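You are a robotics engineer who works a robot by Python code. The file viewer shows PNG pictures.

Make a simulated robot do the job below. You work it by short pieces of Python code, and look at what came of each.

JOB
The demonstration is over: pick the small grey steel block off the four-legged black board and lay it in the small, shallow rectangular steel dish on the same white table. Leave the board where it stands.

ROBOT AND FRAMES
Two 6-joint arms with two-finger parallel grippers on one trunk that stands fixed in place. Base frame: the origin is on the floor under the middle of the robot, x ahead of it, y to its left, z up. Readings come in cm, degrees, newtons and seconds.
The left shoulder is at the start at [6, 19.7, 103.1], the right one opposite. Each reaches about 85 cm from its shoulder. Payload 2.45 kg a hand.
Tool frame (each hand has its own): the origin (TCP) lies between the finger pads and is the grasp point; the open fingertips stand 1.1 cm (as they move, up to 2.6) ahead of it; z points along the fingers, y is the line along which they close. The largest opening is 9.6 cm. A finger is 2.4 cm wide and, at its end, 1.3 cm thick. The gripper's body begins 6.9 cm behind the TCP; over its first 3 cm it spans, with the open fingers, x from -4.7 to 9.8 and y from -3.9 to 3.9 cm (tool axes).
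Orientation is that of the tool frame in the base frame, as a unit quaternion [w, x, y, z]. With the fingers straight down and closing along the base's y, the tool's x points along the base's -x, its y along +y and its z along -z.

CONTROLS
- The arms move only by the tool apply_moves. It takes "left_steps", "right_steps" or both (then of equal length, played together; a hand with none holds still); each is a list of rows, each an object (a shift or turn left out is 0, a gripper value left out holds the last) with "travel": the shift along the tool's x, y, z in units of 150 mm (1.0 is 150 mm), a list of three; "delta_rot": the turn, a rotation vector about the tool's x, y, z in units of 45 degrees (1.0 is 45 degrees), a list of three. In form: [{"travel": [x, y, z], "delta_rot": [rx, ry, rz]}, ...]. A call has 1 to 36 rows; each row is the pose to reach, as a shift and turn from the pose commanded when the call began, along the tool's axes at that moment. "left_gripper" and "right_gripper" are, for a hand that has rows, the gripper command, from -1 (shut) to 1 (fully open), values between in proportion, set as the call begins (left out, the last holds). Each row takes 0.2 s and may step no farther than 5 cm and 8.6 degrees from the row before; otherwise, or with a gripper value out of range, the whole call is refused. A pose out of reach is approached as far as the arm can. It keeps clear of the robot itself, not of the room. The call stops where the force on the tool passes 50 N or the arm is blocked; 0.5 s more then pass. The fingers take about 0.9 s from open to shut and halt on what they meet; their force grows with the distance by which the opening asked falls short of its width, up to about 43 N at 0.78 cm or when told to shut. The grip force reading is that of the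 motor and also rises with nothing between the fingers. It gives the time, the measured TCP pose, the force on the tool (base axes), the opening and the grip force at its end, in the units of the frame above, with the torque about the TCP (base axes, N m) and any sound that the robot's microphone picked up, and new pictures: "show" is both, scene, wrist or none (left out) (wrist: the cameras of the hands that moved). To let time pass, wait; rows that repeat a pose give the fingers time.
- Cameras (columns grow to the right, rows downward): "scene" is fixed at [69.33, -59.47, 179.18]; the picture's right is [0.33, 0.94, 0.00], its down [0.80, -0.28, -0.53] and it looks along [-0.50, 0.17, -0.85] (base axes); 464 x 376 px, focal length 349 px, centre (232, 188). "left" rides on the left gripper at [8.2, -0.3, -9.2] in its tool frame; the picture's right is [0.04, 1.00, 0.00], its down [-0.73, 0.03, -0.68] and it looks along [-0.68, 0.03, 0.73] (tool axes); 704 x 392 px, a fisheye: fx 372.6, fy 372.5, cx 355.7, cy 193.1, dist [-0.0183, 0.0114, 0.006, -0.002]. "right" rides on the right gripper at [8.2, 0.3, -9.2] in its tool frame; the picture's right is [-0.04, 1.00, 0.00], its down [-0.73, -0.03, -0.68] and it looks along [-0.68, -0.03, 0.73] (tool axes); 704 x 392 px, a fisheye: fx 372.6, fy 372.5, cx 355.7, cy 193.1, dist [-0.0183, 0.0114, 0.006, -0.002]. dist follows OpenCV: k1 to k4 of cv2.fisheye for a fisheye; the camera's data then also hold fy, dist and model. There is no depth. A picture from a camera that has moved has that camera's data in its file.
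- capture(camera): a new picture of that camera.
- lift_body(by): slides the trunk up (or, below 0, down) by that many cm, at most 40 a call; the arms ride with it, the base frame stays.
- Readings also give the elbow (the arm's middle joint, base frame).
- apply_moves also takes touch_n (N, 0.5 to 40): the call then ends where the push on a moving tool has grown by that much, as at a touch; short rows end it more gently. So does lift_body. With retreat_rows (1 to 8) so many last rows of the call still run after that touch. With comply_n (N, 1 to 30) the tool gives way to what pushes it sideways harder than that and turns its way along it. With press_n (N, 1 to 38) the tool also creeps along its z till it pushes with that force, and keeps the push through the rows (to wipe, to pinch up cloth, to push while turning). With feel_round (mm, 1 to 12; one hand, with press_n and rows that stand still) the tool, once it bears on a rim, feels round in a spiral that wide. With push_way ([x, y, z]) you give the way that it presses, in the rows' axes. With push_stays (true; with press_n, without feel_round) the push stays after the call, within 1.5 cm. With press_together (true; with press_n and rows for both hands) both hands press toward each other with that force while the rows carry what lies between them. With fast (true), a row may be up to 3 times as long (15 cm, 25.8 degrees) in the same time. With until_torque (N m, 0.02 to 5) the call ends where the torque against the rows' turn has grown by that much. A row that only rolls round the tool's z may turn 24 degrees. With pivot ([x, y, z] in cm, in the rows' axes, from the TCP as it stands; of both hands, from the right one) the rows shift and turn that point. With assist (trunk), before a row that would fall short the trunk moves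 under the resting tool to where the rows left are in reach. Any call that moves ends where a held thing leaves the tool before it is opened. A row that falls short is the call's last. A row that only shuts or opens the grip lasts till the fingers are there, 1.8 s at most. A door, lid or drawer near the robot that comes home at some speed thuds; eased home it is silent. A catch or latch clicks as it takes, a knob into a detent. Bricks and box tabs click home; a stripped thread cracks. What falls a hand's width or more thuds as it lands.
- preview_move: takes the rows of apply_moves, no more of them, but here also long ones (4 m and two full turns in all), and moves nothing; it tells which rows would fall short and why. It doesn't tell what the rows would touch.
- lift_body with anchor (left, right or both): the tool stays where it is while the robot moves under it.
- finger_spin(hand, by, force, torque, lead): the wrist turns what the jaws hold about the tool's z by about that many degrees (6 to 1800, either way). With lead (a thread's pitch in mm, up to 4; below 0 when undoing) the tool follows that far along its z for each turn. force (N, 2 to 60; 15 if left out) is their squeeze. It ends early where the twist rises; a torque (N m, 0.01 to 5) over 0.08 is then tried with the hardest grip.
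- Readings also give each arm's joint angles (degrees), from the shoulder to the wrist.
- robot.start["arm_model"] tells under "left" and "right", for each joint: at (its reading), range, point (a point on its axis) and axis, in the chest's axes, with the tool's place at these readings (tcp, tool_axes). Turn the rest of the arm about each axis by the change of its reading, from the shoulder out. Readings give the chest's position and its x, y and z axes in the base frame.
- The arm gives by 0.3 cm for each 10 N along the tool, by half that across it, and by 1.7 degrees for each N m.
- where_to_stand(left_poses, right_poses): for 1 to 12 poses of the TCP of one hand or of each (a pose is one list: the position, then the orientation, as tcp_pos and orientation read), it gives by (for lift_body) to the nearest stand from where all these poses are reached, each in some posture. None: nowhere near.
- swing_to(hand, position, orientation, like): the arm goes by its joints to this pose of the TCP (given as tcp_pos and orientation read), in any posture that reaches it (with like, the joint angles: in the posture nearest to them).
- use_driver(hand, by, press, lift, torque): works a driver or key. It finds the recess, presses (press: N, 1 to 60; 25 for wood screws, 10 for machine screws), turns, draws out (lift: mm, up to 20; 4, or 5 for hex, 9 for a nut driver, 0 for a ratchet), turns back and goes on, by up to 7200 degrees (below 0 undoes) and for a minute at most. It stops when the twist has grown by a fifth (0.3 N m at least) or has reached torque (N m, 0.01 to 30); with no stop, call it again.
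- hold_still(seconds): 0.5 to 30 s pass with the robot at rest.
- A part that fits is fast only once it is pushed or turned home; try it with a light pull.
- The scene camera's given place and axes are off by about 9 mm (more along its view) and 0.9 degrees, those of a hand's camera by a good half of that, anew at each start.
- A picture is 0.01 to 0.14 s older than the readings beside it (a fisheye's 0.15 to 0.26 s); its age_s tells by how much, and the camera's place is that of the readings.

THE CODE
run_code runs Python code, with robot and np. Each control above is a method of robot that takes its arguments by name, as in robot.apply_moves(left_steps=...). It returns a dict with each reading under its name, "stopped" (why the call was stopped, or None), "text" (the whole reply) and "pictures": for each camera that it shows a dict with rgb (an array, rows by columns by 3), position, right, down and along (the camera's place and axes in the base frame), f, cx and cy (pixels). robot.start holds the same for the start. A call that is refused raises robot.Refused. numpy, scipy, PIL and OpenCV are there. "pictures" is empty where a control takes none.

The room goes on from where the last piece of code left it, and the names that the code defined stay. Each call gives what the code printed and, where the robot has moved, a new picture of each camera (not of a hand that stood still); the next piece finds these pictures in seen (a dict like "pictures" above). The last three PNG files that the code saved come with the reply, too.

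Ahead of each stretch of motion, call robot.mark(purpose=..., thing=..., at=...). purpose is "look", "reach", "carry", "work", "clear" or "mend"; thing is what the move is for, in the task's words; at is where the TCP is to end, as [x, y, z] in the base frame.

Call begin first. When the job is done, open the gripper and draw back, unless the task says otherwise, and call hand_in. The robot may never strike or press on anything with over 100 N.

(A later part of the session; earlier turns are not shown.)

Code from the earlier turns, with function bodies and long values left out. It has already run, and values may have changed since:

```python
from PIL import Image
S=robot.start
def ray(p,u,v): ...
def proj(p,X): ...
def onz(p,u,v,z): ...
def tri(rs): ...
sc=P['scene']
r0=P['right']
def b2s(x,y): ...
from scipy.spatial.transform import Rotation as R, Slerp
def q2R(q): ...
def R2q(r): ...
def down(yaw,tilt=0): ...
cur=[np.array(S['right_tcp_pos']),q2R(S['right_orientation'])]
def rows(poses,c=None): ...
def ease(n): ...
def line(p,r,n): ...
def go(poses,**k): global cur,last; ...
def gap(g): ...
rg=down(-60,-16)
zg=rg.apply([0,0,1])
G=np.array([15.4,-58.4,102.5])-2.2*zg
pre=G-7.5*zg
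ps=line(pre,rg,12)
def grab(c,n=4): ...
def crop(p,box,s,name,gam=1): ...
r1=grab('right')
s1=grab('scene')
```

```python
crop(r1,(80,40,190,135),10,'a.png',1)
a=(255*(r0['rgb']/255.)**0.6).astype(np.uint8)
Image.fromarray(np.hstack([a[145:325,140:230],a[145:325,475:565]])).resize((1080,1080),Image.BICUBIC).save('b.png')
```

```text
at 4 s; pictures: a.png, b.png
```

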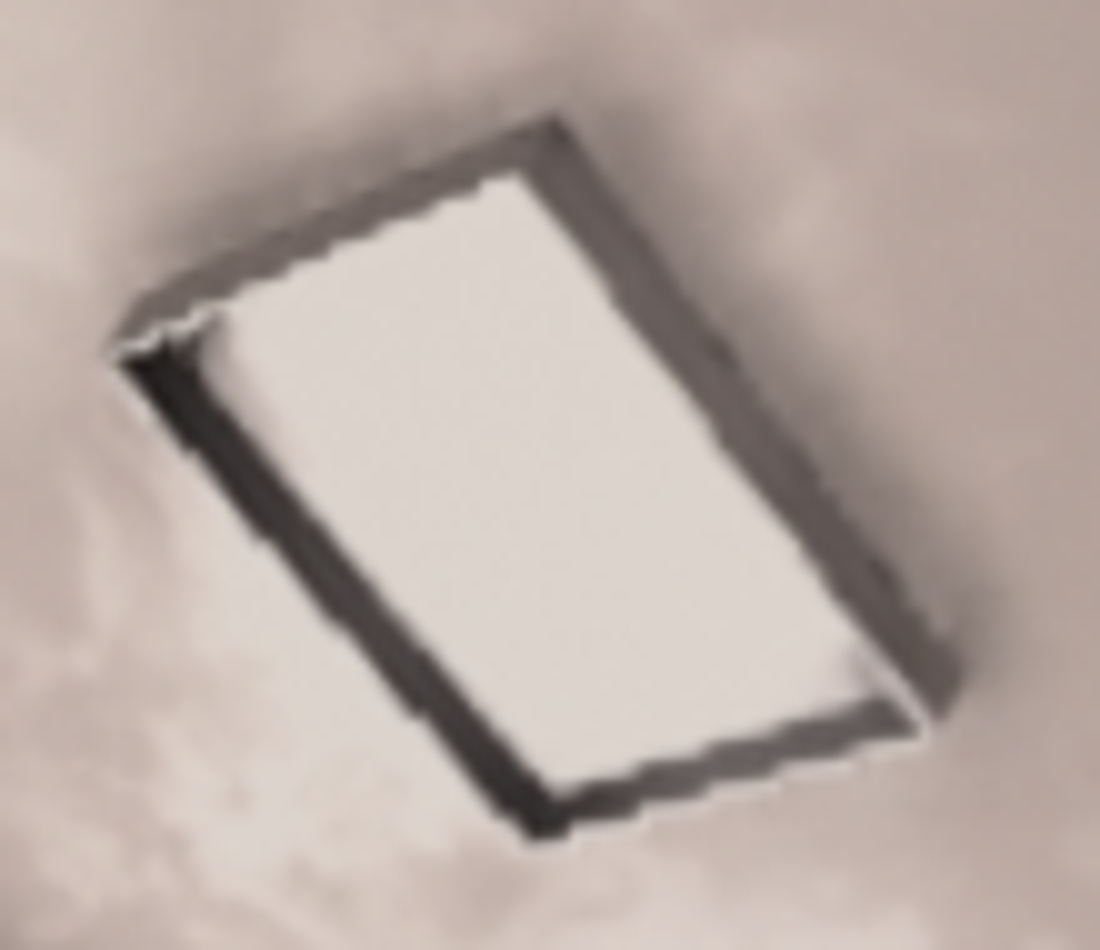

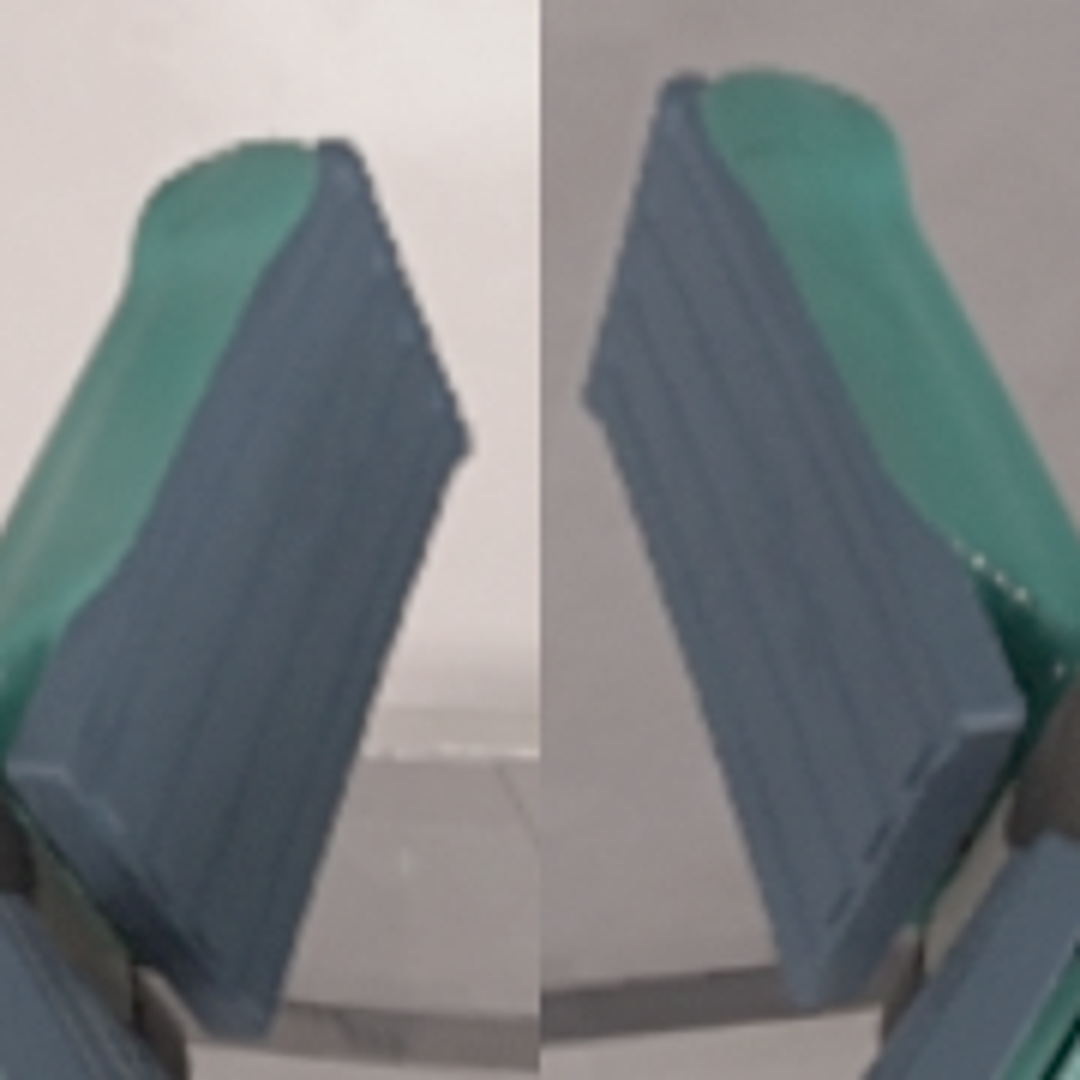

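```python
from scipy.optimize import least_squares
def cv(pts,o,s):return np.array(pts,float)/s+np.array(o)-0.5
T0=(np.array(S['right_tcp_pos']),q2R(S['right_orientation']))
T1=(np.array(last['right_tcp_pos']),q2R(last['right_orientation']))
def adj(p,e):
    M=np.stack([p['right'],p['down'],p['along']],1);q=dict(p)
    q['position']=p['position']+M@e[:3];M2=M@R.from_rotvec(e[3:6],degrees=True).as_matrix()
    q['right'],q['down'],q['along']=M2.T;return q
def rect(c,z):
    cx,cy,yaw,L,W=c[:5];a=np.array([np.cos(np.radians(yaw)),np.sin(np.radians(yaw)),0]);b=np.array([-a[1],a[0],0])
    return np.array([[cx,cy,z]+i*a*L/2+j*b*W/2 for i,j in [(-1,-1),(-1,1),(1,1),(1,-1)]])
def tips(T,g,w,z):return T[0]+T[1].apply([[w,-g/2,z],[-w,-g/2,z],[w,g/2,z],[-w,g/2,z]])
def edgepts(p,rws,lo,hi):
    out=[]
    for v in rws:
        g=p['rgb'][v,lo:hi].astype(float).mean(1);d=np.abs(np.diff(g));i=d.argmax();w=d[i-2:i+3]
        out.append((lo+0.5+(w*np.arange(i-2,i+3)).sum()/w.sum(),v))
    return out
eL=edgepts(r1,[3,60,120],235,295);eR=edgepts(r1,[3,80,160],515,625)
def eres(p,pts,A,B):
    n=np.cross(A-p['position'],B-p['position']);n/=np.linalg.norm(n)
    return np.array([ray(p,*q)[1]@n*372 for q in pts])
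extra=[]
def res(x):
    h,s,bo,bl,di,f=x[:6],x[6:12],x[12:18],x[18:24],x[24:31],x[31:34]
    A0,A1,SC=adj(r0,h),adj(r1,h),adj(sc,s)
    B=rect(bo,bo[5]);K=rect(bl,bo[5]+bl[5]);K0=rect(bl,bo[5]);D=rect(di,di[5]);D0=rect(di,di[5]-di[6])
    r=[h[:3]/.3,h[3:]/.35,s[:3]/[.5,.5,.9],s[3:]/.6,[(f[0]-1.15)/.07,(f[1]-1.07)/.06]]
    r+=[(proj(SC,B)-cv([(898,117),(1260,392),(667,968),(299,611)],(50,135),7))/.6]
    r+=[(proj(SC,K)-cv([(565,295),(660,385),(400,615),(308,522)],(150,158),25))/.6]
    r+=[(proj(SC,D)-cv([(575,145),(940,362),(470,820),(118,592)],(60,158),20))/.7]
    r+=[(proj(A0,B[2])-cv([(368,499)],(0,0),6))/.8]
    r+=[(proj(A1,B[2:])-cv([(1375,560),(455,588)],(220,110),5))/.8]
    r+=[eres(A1,eL,B[0],B[3])/1.5,eres(A1,eR,B[1],B[2])/1.5]
    r+=[(proj(A1,K)-cv([(315,210),(648,195),(672,818),(368,832)],(305,22),12))/.6]
    r+=[(proj(A1,K0[:2])-cv([(335,72),(648,60)],(305,22),12))/1.5]
    r+=[(proj(A1,D)-cv([(103,355),(512,172),(935,735),(535,850)],(80,40),10))/.8]
    r+=[(proj(A1,D0[:3])-cv([(145,295),(556,112),(968,670)],(80,40),10))/1]
    r+=[(proj(A0,tips(T0,9.61,f[0],f[1]))-np.vstack([cv([(355,145),(471,445)],(140,145),6),cv([(125,78),(43,398)],(475,145),6)]))/1.5]
    t1=tips(T1,3.56,f[0],f[2])
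    r+=[(proj(A1,t1)-cv([(357,132),(411,400),(890,115),(877,380)],(220,110),5))/1.5]
    r+=[(proj(SC,t1[[0,1,3]])-cv([(322,575),(250,617),(358,712)],(140,95),11))/1.]
    for e in extra:r+=e(x)
    return np.concatenate([np.ravel(a) for a in r])
x0=np.r_[np.zeros(12),23.1,-62,-60,29,19.4,102,15.4,-58.4,-60,3.6,1.4,1.1,-2.4,-83.3,-51,10,7.8,87,1.2,1.15,1.1,2.4]
def fit(x0):
    o=least_squares(res,x0);sd=np.sqrt(np.diag(np.linalg.inv(o.jac.T@o.jac)))
    for n,a,b in [('hand',0,6),('scene',6,12),('board',12,18),('block',18,24),('dish',24,31),('finger',31,34)]:print(n,o.x[a:b],sd[a:b])
    print(o.fun);return o.x
X=fit(x0)
```

```text
hand [ 0.32 -0.64  0.88  0.16 -0.01  0.15] [0.06 0.06 0.07 0.18 0.26 0.14]
scene [ 0.27  0.24 -0.15 -0.3  -0.14  0.12] [0.38 0.38 0.57 0.24 0.25 0.3 ]
board [ 23.02 -62.17 -60.57  29.52  19.75 100.47] [0.08 0.13 0.29 0.24 0.1  0.12]
block [ 15.29 -58.56 -60.74   3.69   1.44   1.18] [0.05 0.09 0.53 0.05 0.03 0.09]
dish [ -2.43 -83.84 -50.96  10.04   7.52  86.02   1.16] [0.2  0.29 0.52 0.11 0.12 0.26 0.12]
finger [1.2  1.02 2.24] [0.02 0.06 0.08]
[ 1.06 -2.15  2.93  0.45 -0.04  0.44  0.54  0.47 -0.16 -0.49 -0.23  0.19
  0.69 -0.76 -0.06  0.19  0.52  0.3   0.05  0.13  0.6   0.05 -0.17  1.25
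 -0.38  0.12  0.05 -0.78  0.05  0.4   0.05  0.39 -1.48 -0.77  0.11 -0.61
  0.32  0.13 -0.65 -0.29  0.51 -0.05 -0.16  0.74  0.1  -0.05 -0.17 -0.26
 -0.15  0.08 -0.3  -0.08  0.46  0.18 -0.34  0.3   0.44 -0.24 -0.68 -0.45
 -0.1  -0.48  0.07 -0.16  0.54 -0.06  0.68 -0.04 -0.25  0.33 -0.31 -0.24
 -0.19 -0.24 -0.25  0.06  0.38 -0.06  0.69 -0.04 -1.1   0.31 -0.71 -0.05
  0.65  0.3  -0.23 -0.32  0.03 -0.4   0.59  0.07  0.44 -0.15 -0.15 -0.08
 -0.02 -1.13]
at 4 s; pictures: none, as the robot has not moved
```

```python
def grasp(X,clear=0.2,ext=0.12):
    bo,bl,f=X[12:18],X[18:24],X[31:34]
    r=down(bl[2],-16);z=r.apply([0,0,1])
    tip=np.array([bl[0],bl[1],bo[5]+clear+1.2*np.sin(np.radians(16))])
    return tip-(f[2]+ext)*z,r
print(grasp(X)[0])
res0=res
def res(x):
    r=res0(x);r[13]*=0.06/1.5;return r
X2=fit(X);print(grasp(X2)[0])
SC=adj(sc,X2[6:12])
print(proj(SC,T1[0]+T1[1].apply([[0,0,-22.16],[0,3,-22.16],[0,4,-22.16],[0,0,0],[0,0,1.1],[0,0,2.3]])))
crop(s1,(140,30,220,180),7,'c.png',0.8)
```

```text
[ 14.97 -57.99 103.27]
hand [ 0.32 -0.07  0.25  0.07  0.01  0.27] [0.06 0.18 0.2  0.18 0.26 0.15]
scene [ 0.22 -0.05 -0.85 -0.14 -0.02  0.15] [0.38 0.39 0.61 0.25 0.25 0.3 ]
board [ 22.97 -62.01 -60.63  29.57  19.78 101.32] [0.09 0.14 0.29 0.24 0.1  0.27]
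block [ 15.2  -58.38 -60.8    3.7    1.44   1.16] [0.05 0.11 0.53 0.05 0.03 0.09]
dish [ -2.48 -83.58 -51.07  10.03   7.5   86.9    1.17] [0.2  0.3  0.52 0.11 0.12 0.36 0.12]
finger [1.2  0.13 1.36] [0.02 0.27 0.27]
[ 1.05 -0.22  0.84  0.2   0.03  0.77  0.45 -0.09 -0.95 -0.24 -0.03  0.25
  0.69 -0.62 -0.1   0.23  0.6   0.31 -0.14  0.23  0.23  0.07 -0.15  1.19
 -0.35  0.06  0.04 -0.85  0.04  0.33  0.2   0.59 -1.4  -0.6   0.14 -0.52
  0.41  0.24 -0.36 -0.75  0.43 -0.21 -0.04  0.94  0.1  -0.05 -0.16 -0.07
 -0.05  0.08 -0.29 -0.1   0.48  0.13 -0.34  0.29  0.45 -0.21 -0.72 -0.31
 -0.11 -0.37 -0.03 -0.1   0.5  -0.    0.66 -0.02 -0.29  0.36 -0.37 -0.26
 -0.21 -0.25 -0.27  0.03  0.08  0.3   0.52  0.3  -0.95  0.27 -0.56 -0.07
  0.54  0.3  -0.27 -0.31  0.04 -0.54  0.64 -0.05  0.56 -0.39 -0.01 -0.35
  0.12 -1.42]
[ 15.   -58.02 103.28]
[[177.22  64.14]
 [187.82  70.74]
 [191.42  72.99]
 [171.04 147.84]
 [170.79 151.2 ]
 [170.52 154.81]]
at 4 s; pictures: c.png
```

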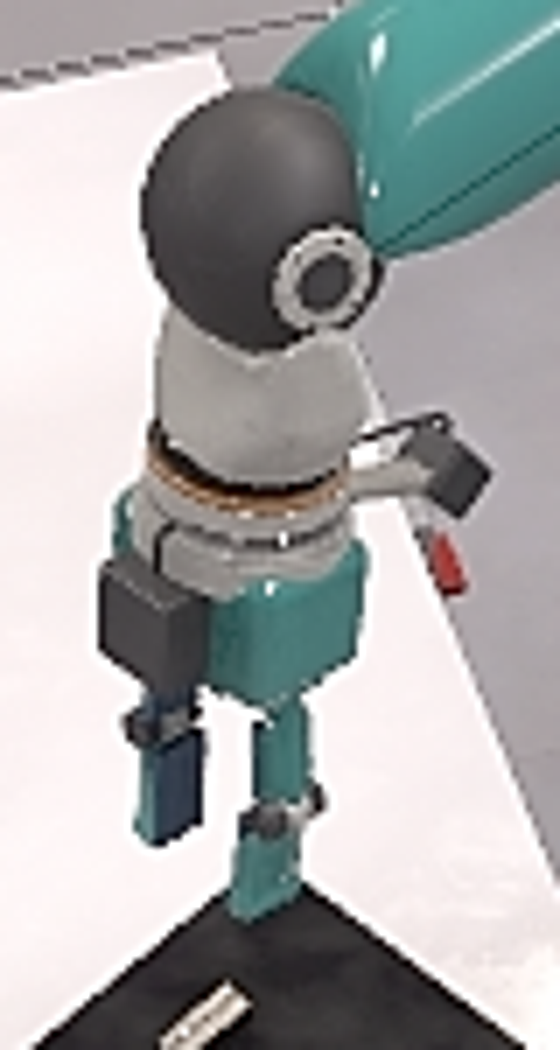

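```python
G,rg=grasp(X2);zg=rg.apply([0,0,1])
print(cur[0])
robot.mark(purpose='reach',thing='small grey steel block',at=G.tolist())
go(line(G-2.0*zg,rg,5));print(cur[0])
T2=(np.array(last['right_tcp_pos']),q2R(last['right_orientation']))
r2=grab('right');s2=grab('scene')
crop(r2,(270,80,430,210),8,'a.png',0.6)
crop(s2,(140,130,210,200),12,'c.png',0.8)
```

```text
[ 14.06 -56.08 111.82]
time: 5.0
left_tcp_pos: [29.9, -5.51, 124.68]
left_orientation: [0.0, 0.0, 1.0, 0.0]
left_force: [0.6, 0.2, 0.7]
left_moment: [-0.03, -0.02, 0.01]
left_finger_gap: 9.62
left_finger_force: 0.1
left_joint angles: [-58.5, 24.2, 0.0, 65.9, -10.7, 106.7, 56.9]
left_elbow: [15.03, 16.13, 135.02]
right_tcp_pos: [14.57, -57.46, 105.15]
right_orientation: [0.117, 0.5, 0.855, -0.07]
right_force: [-0.1, -0.2, 0.2]
right_moment: [-0.02, 0.0, -0.04]
right_finger_gap: 3.56
right_finger_force: 0.0
right_joint angles: [75.9, -15.6, 0.0, 112.4, -0.5, 48.6, -16.4]
right_elbow: [4.65, -25.95, 136.35]
right joints allow a turn about the tool's z of: [190.0, -150.0]
trunk travel left (down, up): [-50.6, 8.4]
chest position: [0.02, -0.03, 102.87]
chest axes: [[1.0, 0.0003, -0.0002], [-0.0003, 1.0, 0.0001], [0.0002, -0.0001, 1.0]]
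[ 14.73 -57.54 105.2 ]
at 5 s; pictures: scene, right, a.png, c.png
```

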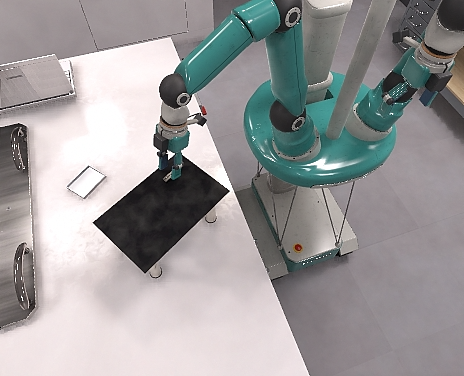

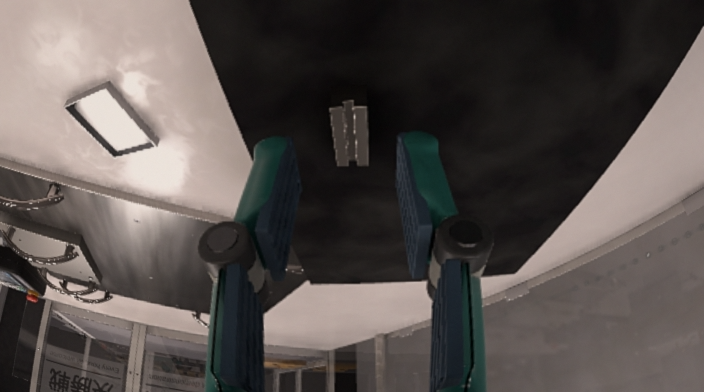

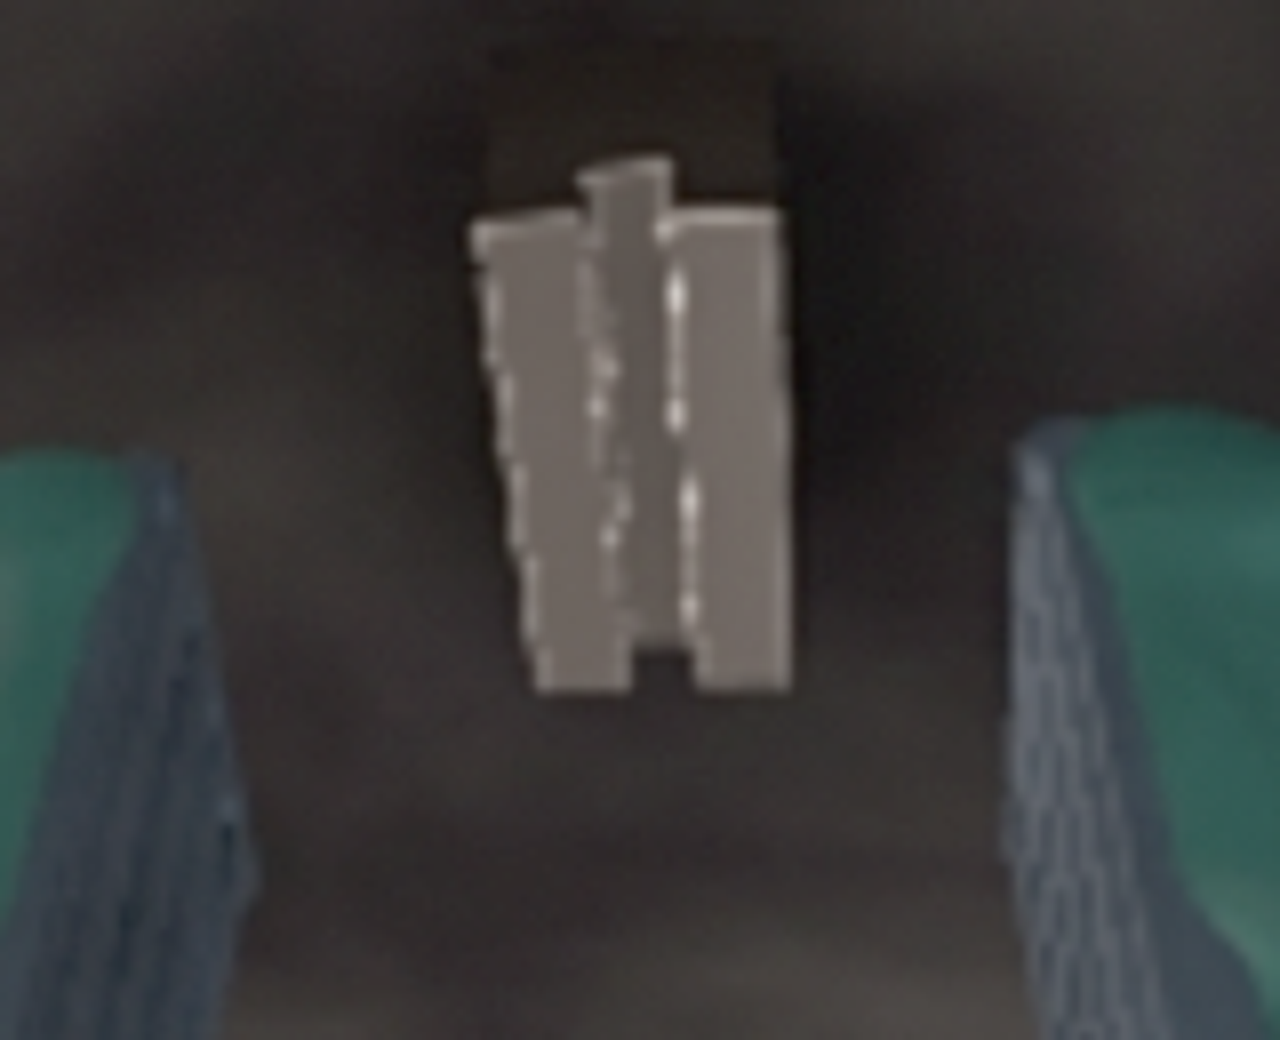

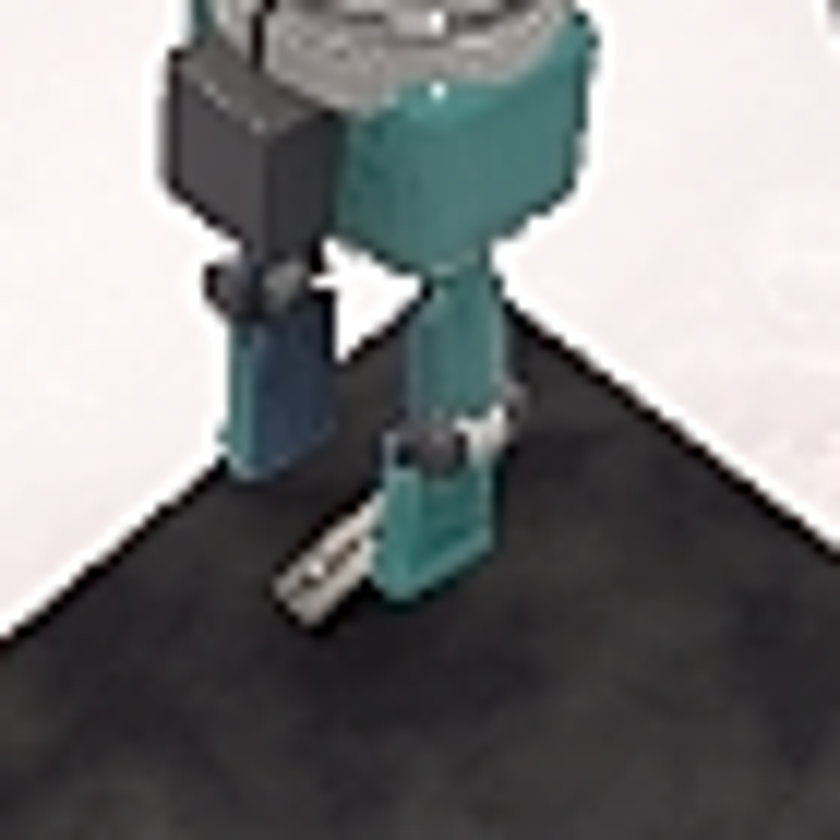

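```python
def e2(x):
    h,bo,bl,di=x[:6],x[12:18],x[18:24],x[24:31]
    A=adj(adj(r2,h),x[34:40])
    return [x[34:37]/.1,x[37:40]/.15,(proj(A,rect(bl,bo[5]+bl[5]))-cv([(472,220),(782,205),(792,688),(536,695)],(270,80),8))/.6,
      (proj(A,rect(bl,bo[5])[:2])-cv([(488,52),(778,38)],(270,80),8))/1.2,
      (proj(A,rect(bo,bo[5])[2])-[515,273])/1.2,
      (proj(A,rect(di,di[5])[[0,3]])-[(64.5,108),(114,157)])/1.2]
extra=[e2]
X3=fit(np.r_[X2,np.zeros(6)]);print(grasp(X3)[0],X3[34:])
print(T2[1].inv().apply(rect(X3[18:24],X3[17])-T2[0]))
```

```text
hand [ 0.32 -0.07  0.25  0.06 -0.03  0.25] [0.06 0.18 0.19 0.17 0.25 0.14]
scene [ 0.26 -0.01 -0.92 -0.15 -0.05  0.2 ] [0.38 0.39 0.59 0.25 0.25 0.29]
board [ 22.98 -62.06 -60.66  29.59  19.8  101.29] [0.08 0.13 0.28 0.22 0.1  0.27]
block [ 15.21 -58.41 -60.85   3.7    1.41   1.14] [0.05 0.1  0.38 0.04 0.02 0.04]
dish [ -2.51 -83.64 -51.03  10.     7.52  86.88   1.18] [0.19 0.29 0.5  0.11 0.12 0.35 0.11]
finger [1.2  0.13 1.37] [0.02 0.26 0.27]
[ 1.08 -0.23  0.84  0.17 -0.08  0.7   0.52 -0.02 -1.02 -0.25 -0.08  0.34
  0.7  -0.63 -0.13  0.22  0.58  0.28 -0.15  0.26  0.25  0.12 -0.09  1.32
 -0.43  0.08 -0.03 -0.83  0.1   0.46  0.04  0.6  -1.48 -0.59  0.25 -0.62
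  0.46  0.15 -0.24 -0.67  0.26 -0.15 -0.1   0.83  0.12 -0.03 -0.15 -0.09
 -0.08  0.03  0.25 -0.13 -0.1   0.18 -0.93  0.12  0.83 -0.45 -0.51 -0.18
 -0.31 -0.2   0.06  0.2   0.6   0.28  0.58 -0.12 -0.4   0.31 -0.25 -0.09
 -0.08 -0.1  -0.29 -0.13  0.1   0.27  0.54  0.27 -0.95  0.31 -0.57 -0.02
  0.55  0.27 -0.25 -0.34  0.04 -0.55  0.64 -0.05  0.62 -0.49  0.05 -0.44
  0.18 -1.54  0.76  0.48 -0.68  0.06  0.17  0.38 -0.21 -0.3   0.65  0.23
  0.31 -0.   -0.08  0.35 -0.9  -0.11 -0.15  0.08  0.15  0.   -0.79 -1.15
  0.62  0.39]
[ 15.01 -58.05 103.25] [ 0.08  0.05 -0.07  0.01  0.03  0.06]
[[ 1.72 -0.6   3.53]
 [ 1.72  0.81  3.52]
 [-1.84  0.8   4.52]
 [-1.84 -0.61  4.52]]
at 5 s; pictures: none, as the robot has not moved
```

```python
G=grasp(X3)[0]+rg.apply([0,0.08,0])+[0,0,0.03]
robot.mark(purpose='reach',thing='small grey steel block',at=G.tolist())
go(line(G,rg,4),touch_n=4)
if last['stopped'] is None:
    go([(G,rg)]*3,right_gripper=-1)
T3=(np.array(last['right_tcp_pos']),q2R(last['right_orientation']))
r3=grab('right')
crop(r3,(270,100,430,230),7,'a.png',0.6)
```

```text
time: 6.2
left_tcp_pos: [29.9, -5.51, 124.67]
left_orientation: [0.0, 0.0, 1.0, 0.0]
left_force: [0.1, 0.8, -0.3]
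left_moment: [0.01, -0.03, 0.01]
left_finger_gap: 9.62
left_finger_force: 0.1
left_joint angles: [-58.5, 24.2, 0.0, 65.9, -10.7, 106.7, 56.9]
left_elbow: [15.03, 16.13, 135.02]
right_tcp_pos: [14.99, -57.98, 103.39]
right_orientation: [0.117, 0.5, 0.855, -0.07]
right_force: [0.3, 0.0, 0.2]
right_moment: [0.01, 0.02, 0.01]
right_finger_gap: 3.56
right_finger_force: 0.1
right_joint angles: [75.7, -13.5, 0.0, 113.8, -0.7, 45.1, -16.2]
right_elbow: [4.79, -27.22, 136.13]
right joints allow a turn about the tool's z of: [190.0, -150.0]
trunk travel left (down, up): [-50.6, 8.4]
chest position: [0.02, -0.03, 102.87]
chest axes: [[1.0, 0.0002, -0.0002], [-0.0002, 1.0, 0.0001], [0.0002, -0.0001, 1.0]]
time: 7.6
left_tcp_pos: [29.9, -5.51, 124.67]
left_orientation: [0.0, 0.0, 1.0, 0.0]
left_force: [0.0, -0.1, 0.4]
left_mean force: [0.15, -0.13, -0.06]
left_moment: [0.03, -0.01, 0.0]
left_finger_gap: 9.62
left_finger_force: 0.1
left_joint angles: [-58.5, 24.2, 0.0, 65.9, -10.7, 106.7, 56.9]
left_elbow: [15.03, 16.13, 135.02]
right_tcp_pos: [15.0, -57.99, 103.39]
right_orientation: [0.117, 0.5, 0.855, -0.07]
right_force: [-0.2, 0.1, 0.0]
right_mean force: [0.12, 0.22, 0.24]
right_moment: [-0.02, 0.01, 0.0]
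right_finger_gap: 1.33
right_finger_force: 42.4
right_joint angles: [75.7, -13.5, 0.0, 113.8, -0.7, 45.1, -16.1]
right_elbow: [4.79, -27.22, 136.13]
right joints allow a turn about the tool's z of: [190.0, -150.0]
trunk travel left (down, up): [-50.6, 8.4]
chest position: [0.01, -0.02, 102.87]
chest axes: [[1.0, 0.0002, -0.0002], [-0.0002, 1.0, 0.0], [0.0002, 0.0, 1.0]]
at 8 s; pictures: scene, right, a.png
```

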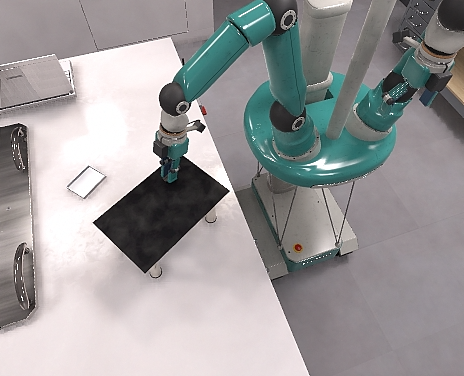

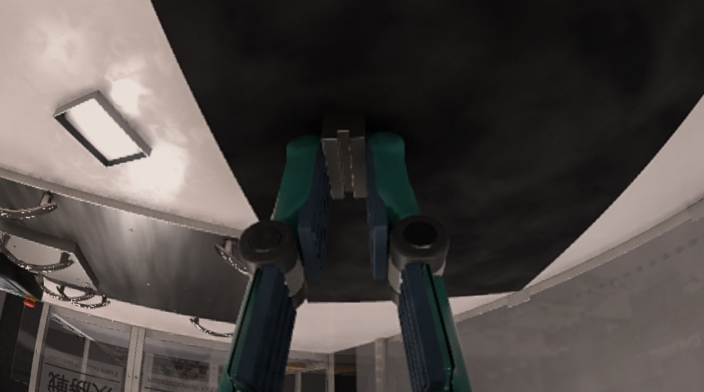

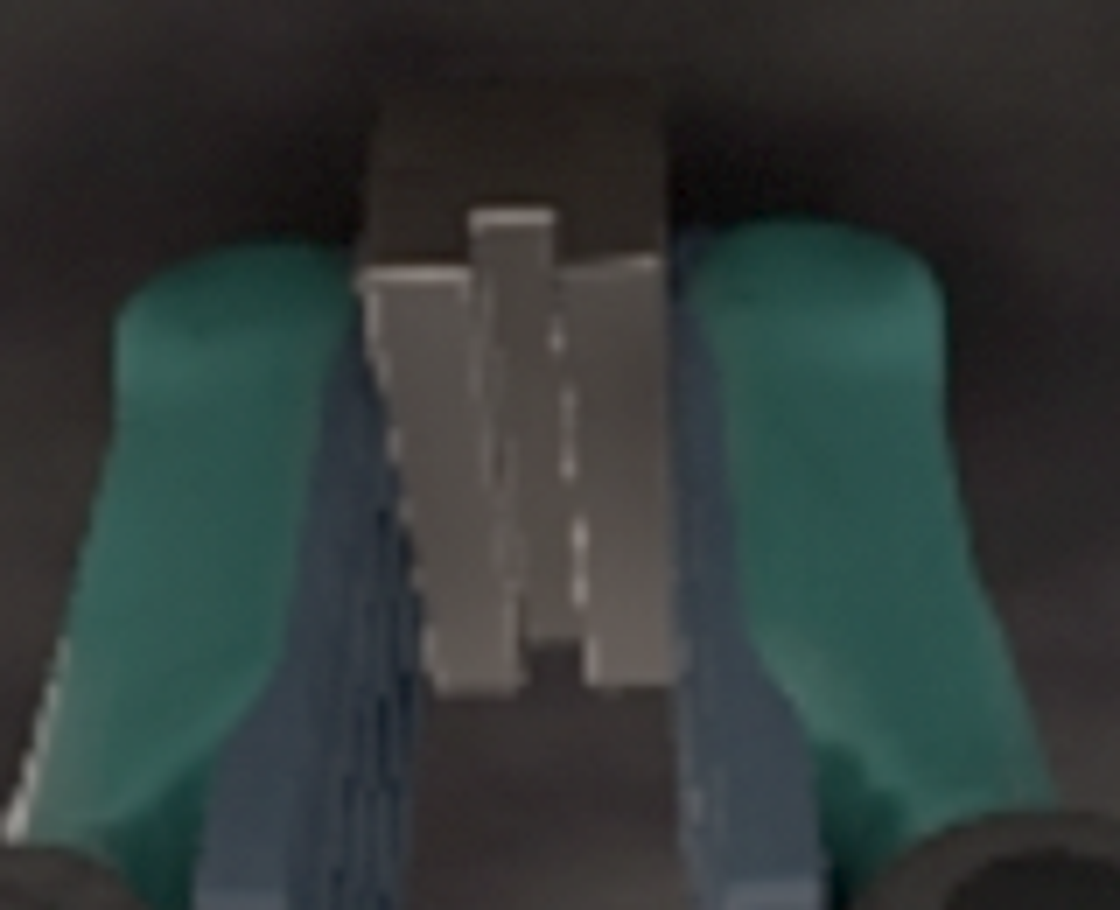

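```python
off=G-np.array([X3[18],X3[19],X3[17]])
D=np.array([X3[24],X3[25],X3[29]-X3[30]+0.15])+off
H=D+[0,0,2.2]
C=np.array([G,G+[0,0,9],[D[0]+0.5,D[1]+2.5,107],H])
t=np.linspace(0,1,400)[:,None]
Bz=(1-t)**3*C[0]+3*t*(1-t)**2*C[1]+3*t*t*(1-t)*C[2]+t**3*C[3]
L=np.r_[0,np.cumsum(np.linalg.norm(np.diff(Bz,axis=0),axis=1))]
ps=[(np.array([np.interp(s*L[-1],L,Bz[:,i]) for i in range(3)]),rg) for s in ease(18)]
for p,_ in ps:print(p,round((p[:2]-[7.2,-54])@[-.872,-.49],1))
pv=robot.preview_move(right_steps=rows(ps+[(D-[0,0,1],rg)]))['text'];print(pv)
if 'every row' in pv:
    robot.mark(purpose='carry',thing='small grey steel block to the steel dish',at=D.tolist())
    go(ps)
    T4=(np.array(last['right_tcp_pos']),q2R(last['right_orientation']))
    r4=grab('right');s4=grab('scene')
    crop(r4,(200,10,500,240),4,'a.png',0.9)
    crop(s4,(45,135,125,210),11,'c.png',1)
```

```text
[ 15.   -58.13 104.31] -4.8
[ 14.57 -58.69 105.6 ] -4.1
[ 13.68 -59.87 106.71] -2.8
[ 12.43 -61.54 107.38] -0.9
[ 10.96 -63.52 107.62] 1.4
[  9.36 -65.68 107.47] 3.8
[  7.69 -67.94 106.98] 6.4
[  6.   -70.25 106.17] 9.0
[  4.35 -72.53 105.06] 11.6
[  2.79 -74.72 103.67] 14.0
[  1.37 -76.74 102.03] 16.2
[  0.14 -78.55 100.19] 18.2
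[ -0.87 -80.07  98.21] 19.8
[ -1.63 -81.27  96.19] 21.1
[ -2.15 -82.15  94.24] 21.9
[ -2.45 -82.73  92.49] 22.5
[ -2.59 -83.07  91.06] 22.8
[ -2.64 -83.25  90.04] 22.9
every row is in reach
time: 11.7
left_tcp_pos: [29.89, -5.5, 124.68]
left_orientation: [0.0, 0.0, 1.0, 0.0]
left_force: [0.8, -0.6, 0.2]
left_moment: [-0.01, 0.02, 0.02]
left_finger_gap: 9.62
left_finger_force: 0.0
left_joint angles: [-58.4, 24.2, 0.0, 65.9, -10.7, 106.7, 56.9]
left_elbow: [15.03, 16.13, 135.02]
right_tcp_pos: [-2.79, -83.28, 90.11]
right_orientation: [0.119, 0.5, 0.855, -0.07]
right_force: [-0.9, 0.0, -0.3]
right_moment: [-0.01, 0.0, 0.0]
right_finger_gap: 1.33
right_finger_force: 43.0
right_joint angles: [102.7, 41.4, 0.0, 45.3, 16.4, 62.5, -47.1]
right_elbow: [0.36, -50.25, 116.23]
right joints allow a turn about the tool's z of: [220.0, -120.0]
trunk travel left (down, up): [-50.6, 8.4]
chest position: [0.0, -0.02, 102.87]
chest axes: [[1.0, 0.0001, -0.0001], [-0.0001, 1.0, 0.0], [0.0001, 0.0, 1.0]]
at 12 s; pictures: scene, right, a.png, c.png
```

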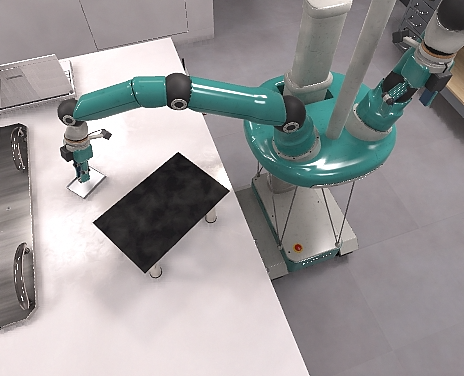

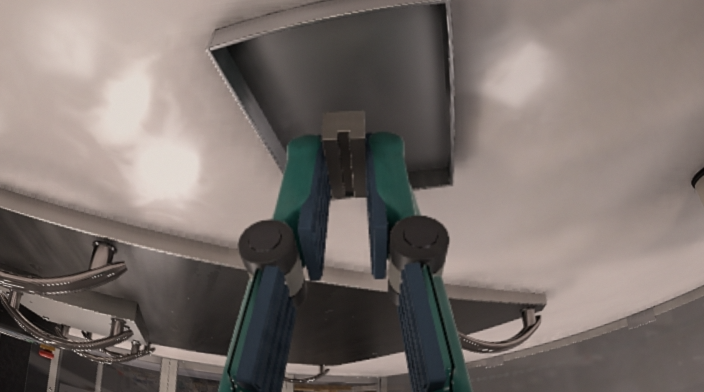

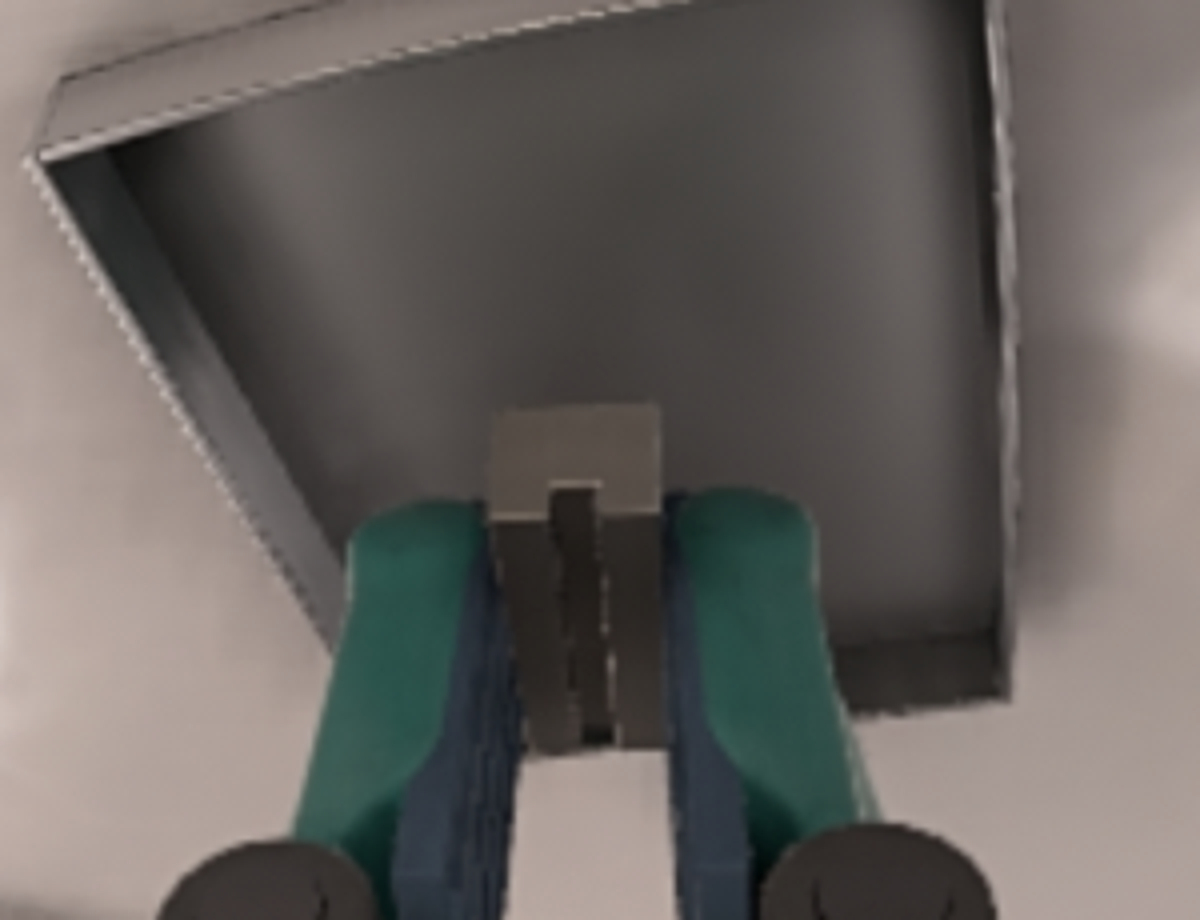

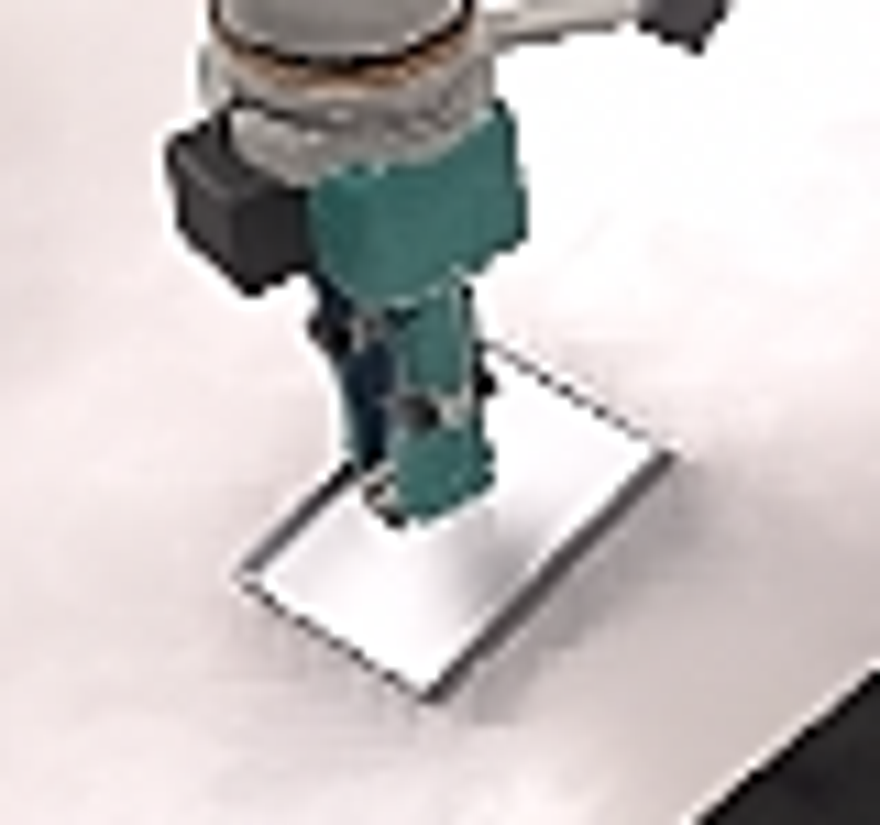

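```python
def e4(x):
    di=x[24:31];A=adj(adj(r4,x[:6]),x[40:46])
    return [x[40:43]/.12,x[43:46]/.15,(proj(A,rect(di,di[5])[[0,2]])-cv([(24,156),(1014,705)],(200,10),4))/1,(proj(A,rect(di,di[5]-di[6])[0])-cv([(62,77)],(200,10),4))/1]
extra=[e2,e4]
X4=least_squares(res,np.r_[X3,np.zeros(6)]).x;print(X4[24:31],X4[17])
D2=np.array([X4[24],X4[25],X4[29]-X4[30]+0.15])+G-np.array([X4[18],X4[19],X4[17]]);print(D,D2)
if np.linalg.norm(D2-D)<0.8:
    robot.mark(purpose='carry',thing='small grey steel block into the steel dish',at=[D[0],D[1],D2[2]])
    a=cur[0].copy();b=np.array([D[0],D[1],D2[2]-0.5])
    fr=[.16,.34,.5,.62,.70,.76,.81,.86,.91,.96,1]
    go([(a+(b-a)*s,rg) for s in fr],touch_n=2.5)
```

```text
[ -2.37 -83.42 -50.96   9.95   7.49  87.12   1.16] 101.34002431360271
[ -2.64 -83.25  87.84] [ -2.5  -83.05  88.05]
time: 13.9
left_tcp_pos: [29.88, -5.5, 124.68]
left_orientation: [0.0, 0.0, 1.0, 0.0]
left_force: [-0.1, 0.9, -0.1]
left_moment: [-0.01, 0.0, 0.01]
left_finger_gap: 9.62
left_finger_force: 0.1
left_joint angles: [-58.4, 24.2, 0.0, 66.0, -10.7, 106.7, 56.9]
left_elbow: [15.03, 16.13, 135.02]
right_tcp_pos: [-2.8, -83.31, 88.27]
right_orientation: [0.117, 0.5, 0.855, -0.07]
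right_force: [-1.0, 0.3, -0.1]
right_moment: [-0.02, -0.01, 0.01]
right_finger_gap: 1.33
right_finger_force: 42.8
right_joint angles: [102.5, 42.6, 0.0, 46.6, 16.7, 60.0, -47.7]
right_elbow: [0.42, -50.37, 115.6]
right joints allow a turn about the tool's z of: [220.0, -120.0]
trunk travel left (down, up): [-50.6, 8.4]
chest position: [0.0, -0.02, 102.87]
chest axes: [[1.0, 0.0, -0.0001], [0.0, 1.0, 0.0], [0.0001, 0.0, 1.0]]
stopped in row 9 (right hand): the force on the tool changed by as much as was asked; the commanded pose now lies on the row's line, as far along as the tool got
at 14 s; pictures: scene, right
```

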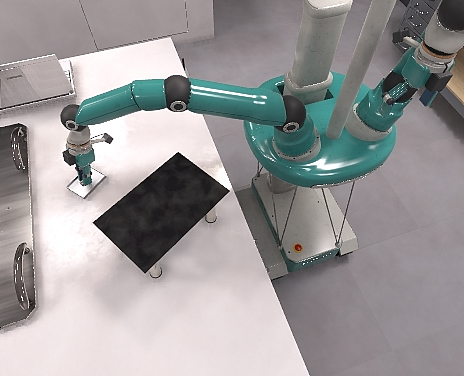

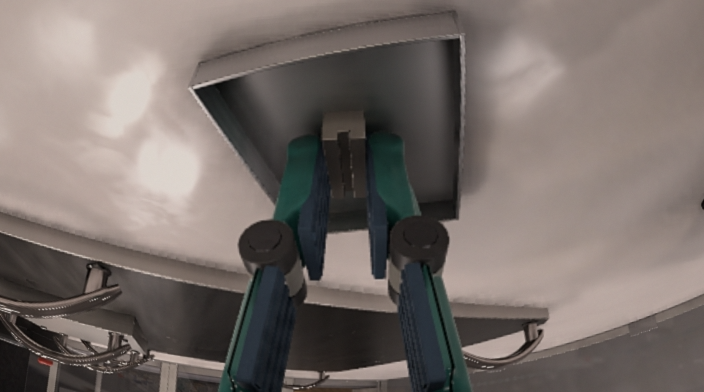

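```python
up=cur[0]+np.array([-0.5,6.5,13])
robot.mark(purpose='clear',thing='small grey steel block in the steel dish',at=up.tolist())
go([(cur[0],cur[1])]*2,right_gripper=gap(2.9))
if last['stopped'] is None and last['right_finger_gap']>2.5:
    a=cur[0].copy();m=a+np.array([-0.5,1,7])
    ps=[((1-s)**2*a+2*s*(1-s)*m+s*s*up,cur[1]) for s in ease(8)]
    pv=robot.preview_move(right_steps=rows(ps))['text'];print(pv)
    if 'every row' in pv: go(ps)
s5=grab('scene');r5=grab('right')
crop(s5,(50,135,250,295),6,'c.png',1)
crop(r5,(220,0,460,140),5,'a.png',0.9)
```

```text
time: 14.8
left_tcp_pos: [29.89, -5.51, 124.68]
left_orientation: [0.0, 0.0, 1.0, 0.0]
left_force: [-0.1, 0.1, -0.4]
left_mean force: [-0.28, -0.04, 0.14]
left_moment: [0.01, 0.01, -0.01]
left_finger_gap: 9.62
left_finger_force: 0.0
left_joint angles: [-58.4, 24.2, 0.0, 65.9, -10.7, 106.7, 56.9]
left_elbow: [15.03, 16.13, 135.02]
right_tcp_pos: [-2.79, -83.32, 88.26]
right_orientation: [0.117, 0.5, 0.855, -0.07]
right_force: [0.3, -0.3, -0.7]
right_mean force: [0.21, 0.01, 0.07]
right_moment: [-0.01, 0.02, -0.01]
right_finger_gap: 2.84
right_finger_force: 0.0
right_joint angles: [102.5, 42.6, 0.0, 46.6, 16.7, 60.0, -47.7]
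right_elbow: [0.42, -50.37, 115.6]
right joints allow a turn about the tool's z of: [220.0, -120.0]
trunk travel left (down, up): [-50.6, 8.4]
chest position: [0.0, -0.03, 102.87]
chest axes: [[1.0, 0.0, -0.0001], [0.0, 1.0, 0.0001], [0.0001, -0.0001, 1.0]]
every row is in reach
time: 16.9
left_tcp_pos: [29.89, -5.52, 124.67]
left_orientation: [0.0, 0.0, 1.0, 0.0]
left_force: [-0.3, 0.2, -0.1]
left_moment: [0.01, 0.01, 0.0]
left_finger_gap: 9.62
left_finger_force: 0.0
left_joint angles: [-58.4, 24.2, 0.0, 65.9, -10.7, 106.7, 56.9]
left_elbow: [15.03, 16.13, 135.02]
right_tcp_pos: [-3.38, -76.64, 101.17]
right_orientation: [0.118, 0.5, 0.855, -0.07]
right_force: [-0.2, -0.6, -0.3]
right_moment: [-0.02, 0.0, -0.02]
right_finger_gap: 2.84
right_finger_force: 0.0
right_joint angles: [106.3, 21.4, 0.0, 63.0, 18.0, 65.6, -50.1]
right_elbow: [1.53, -43.82, 126.18]
right joints allow a turn about the tool's z of: [220.0, -120.0]
trunk travel left (down, up): [-50.6, 8.4]
chest position: [0.0, -0.04, 102.87]
chest axes: [[1.0, 0.0, -0.0001], [0.0, 1.0, 0.0002], [0.0001, -0.0002, 1.0]]
at 17 s; pictures: scene, right, c.png, a.png
```

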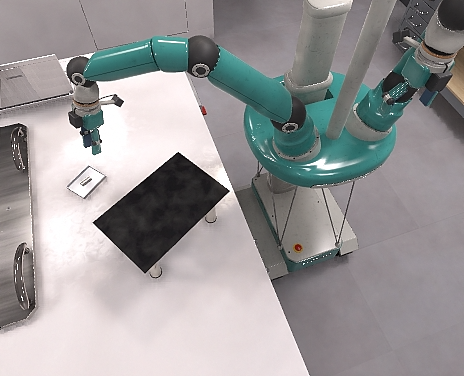

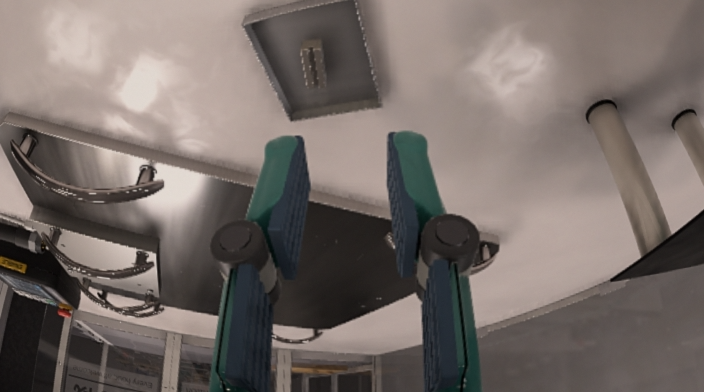

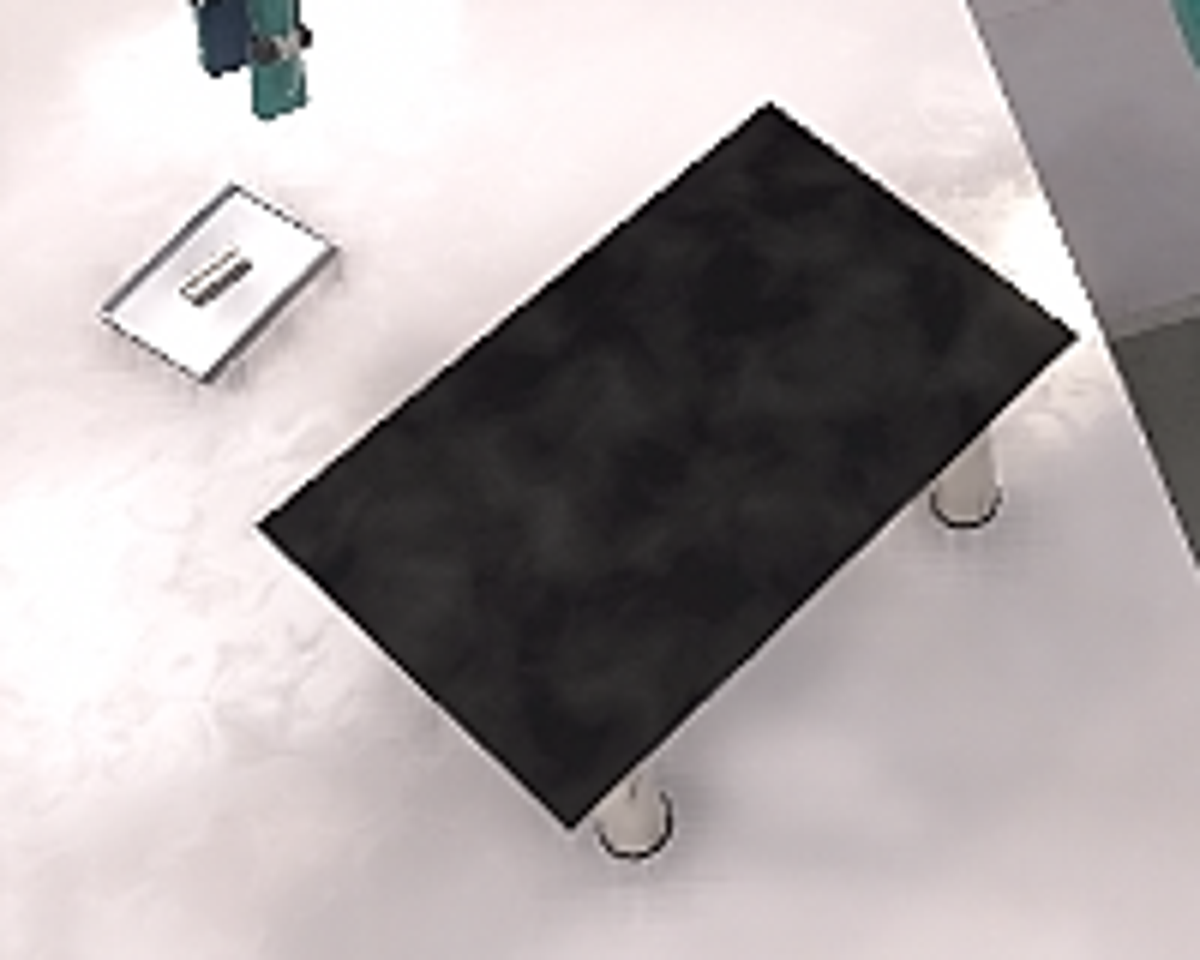

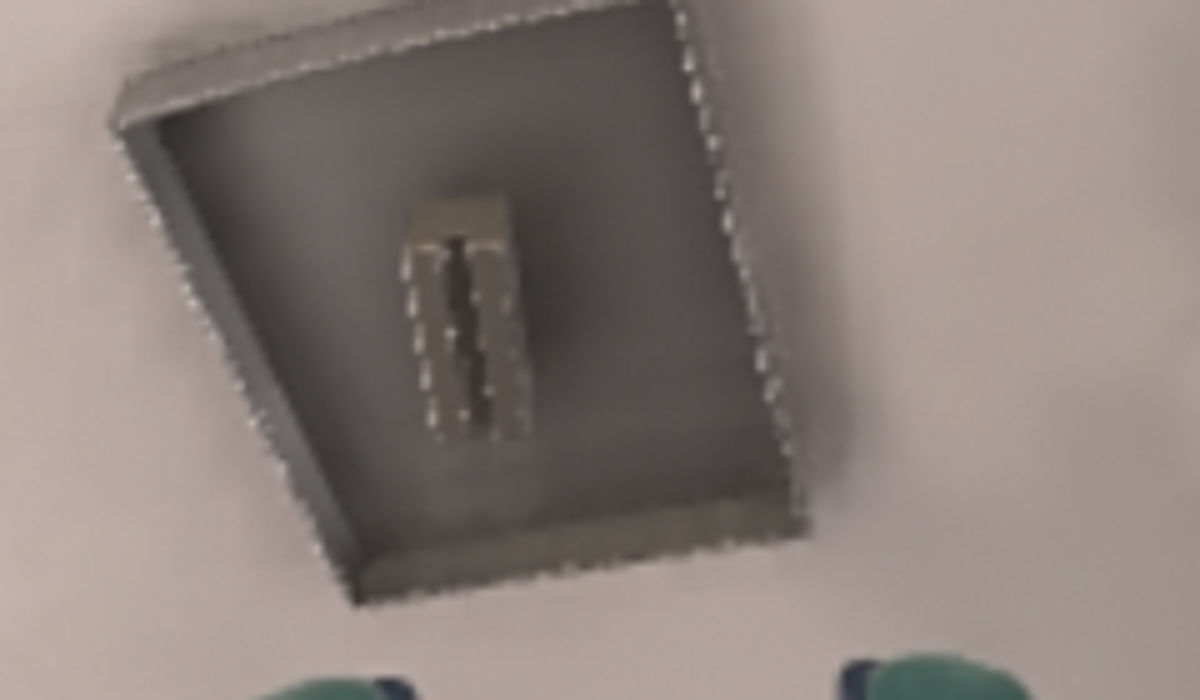

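Request:
hand_in()

```text
Handed in.
```

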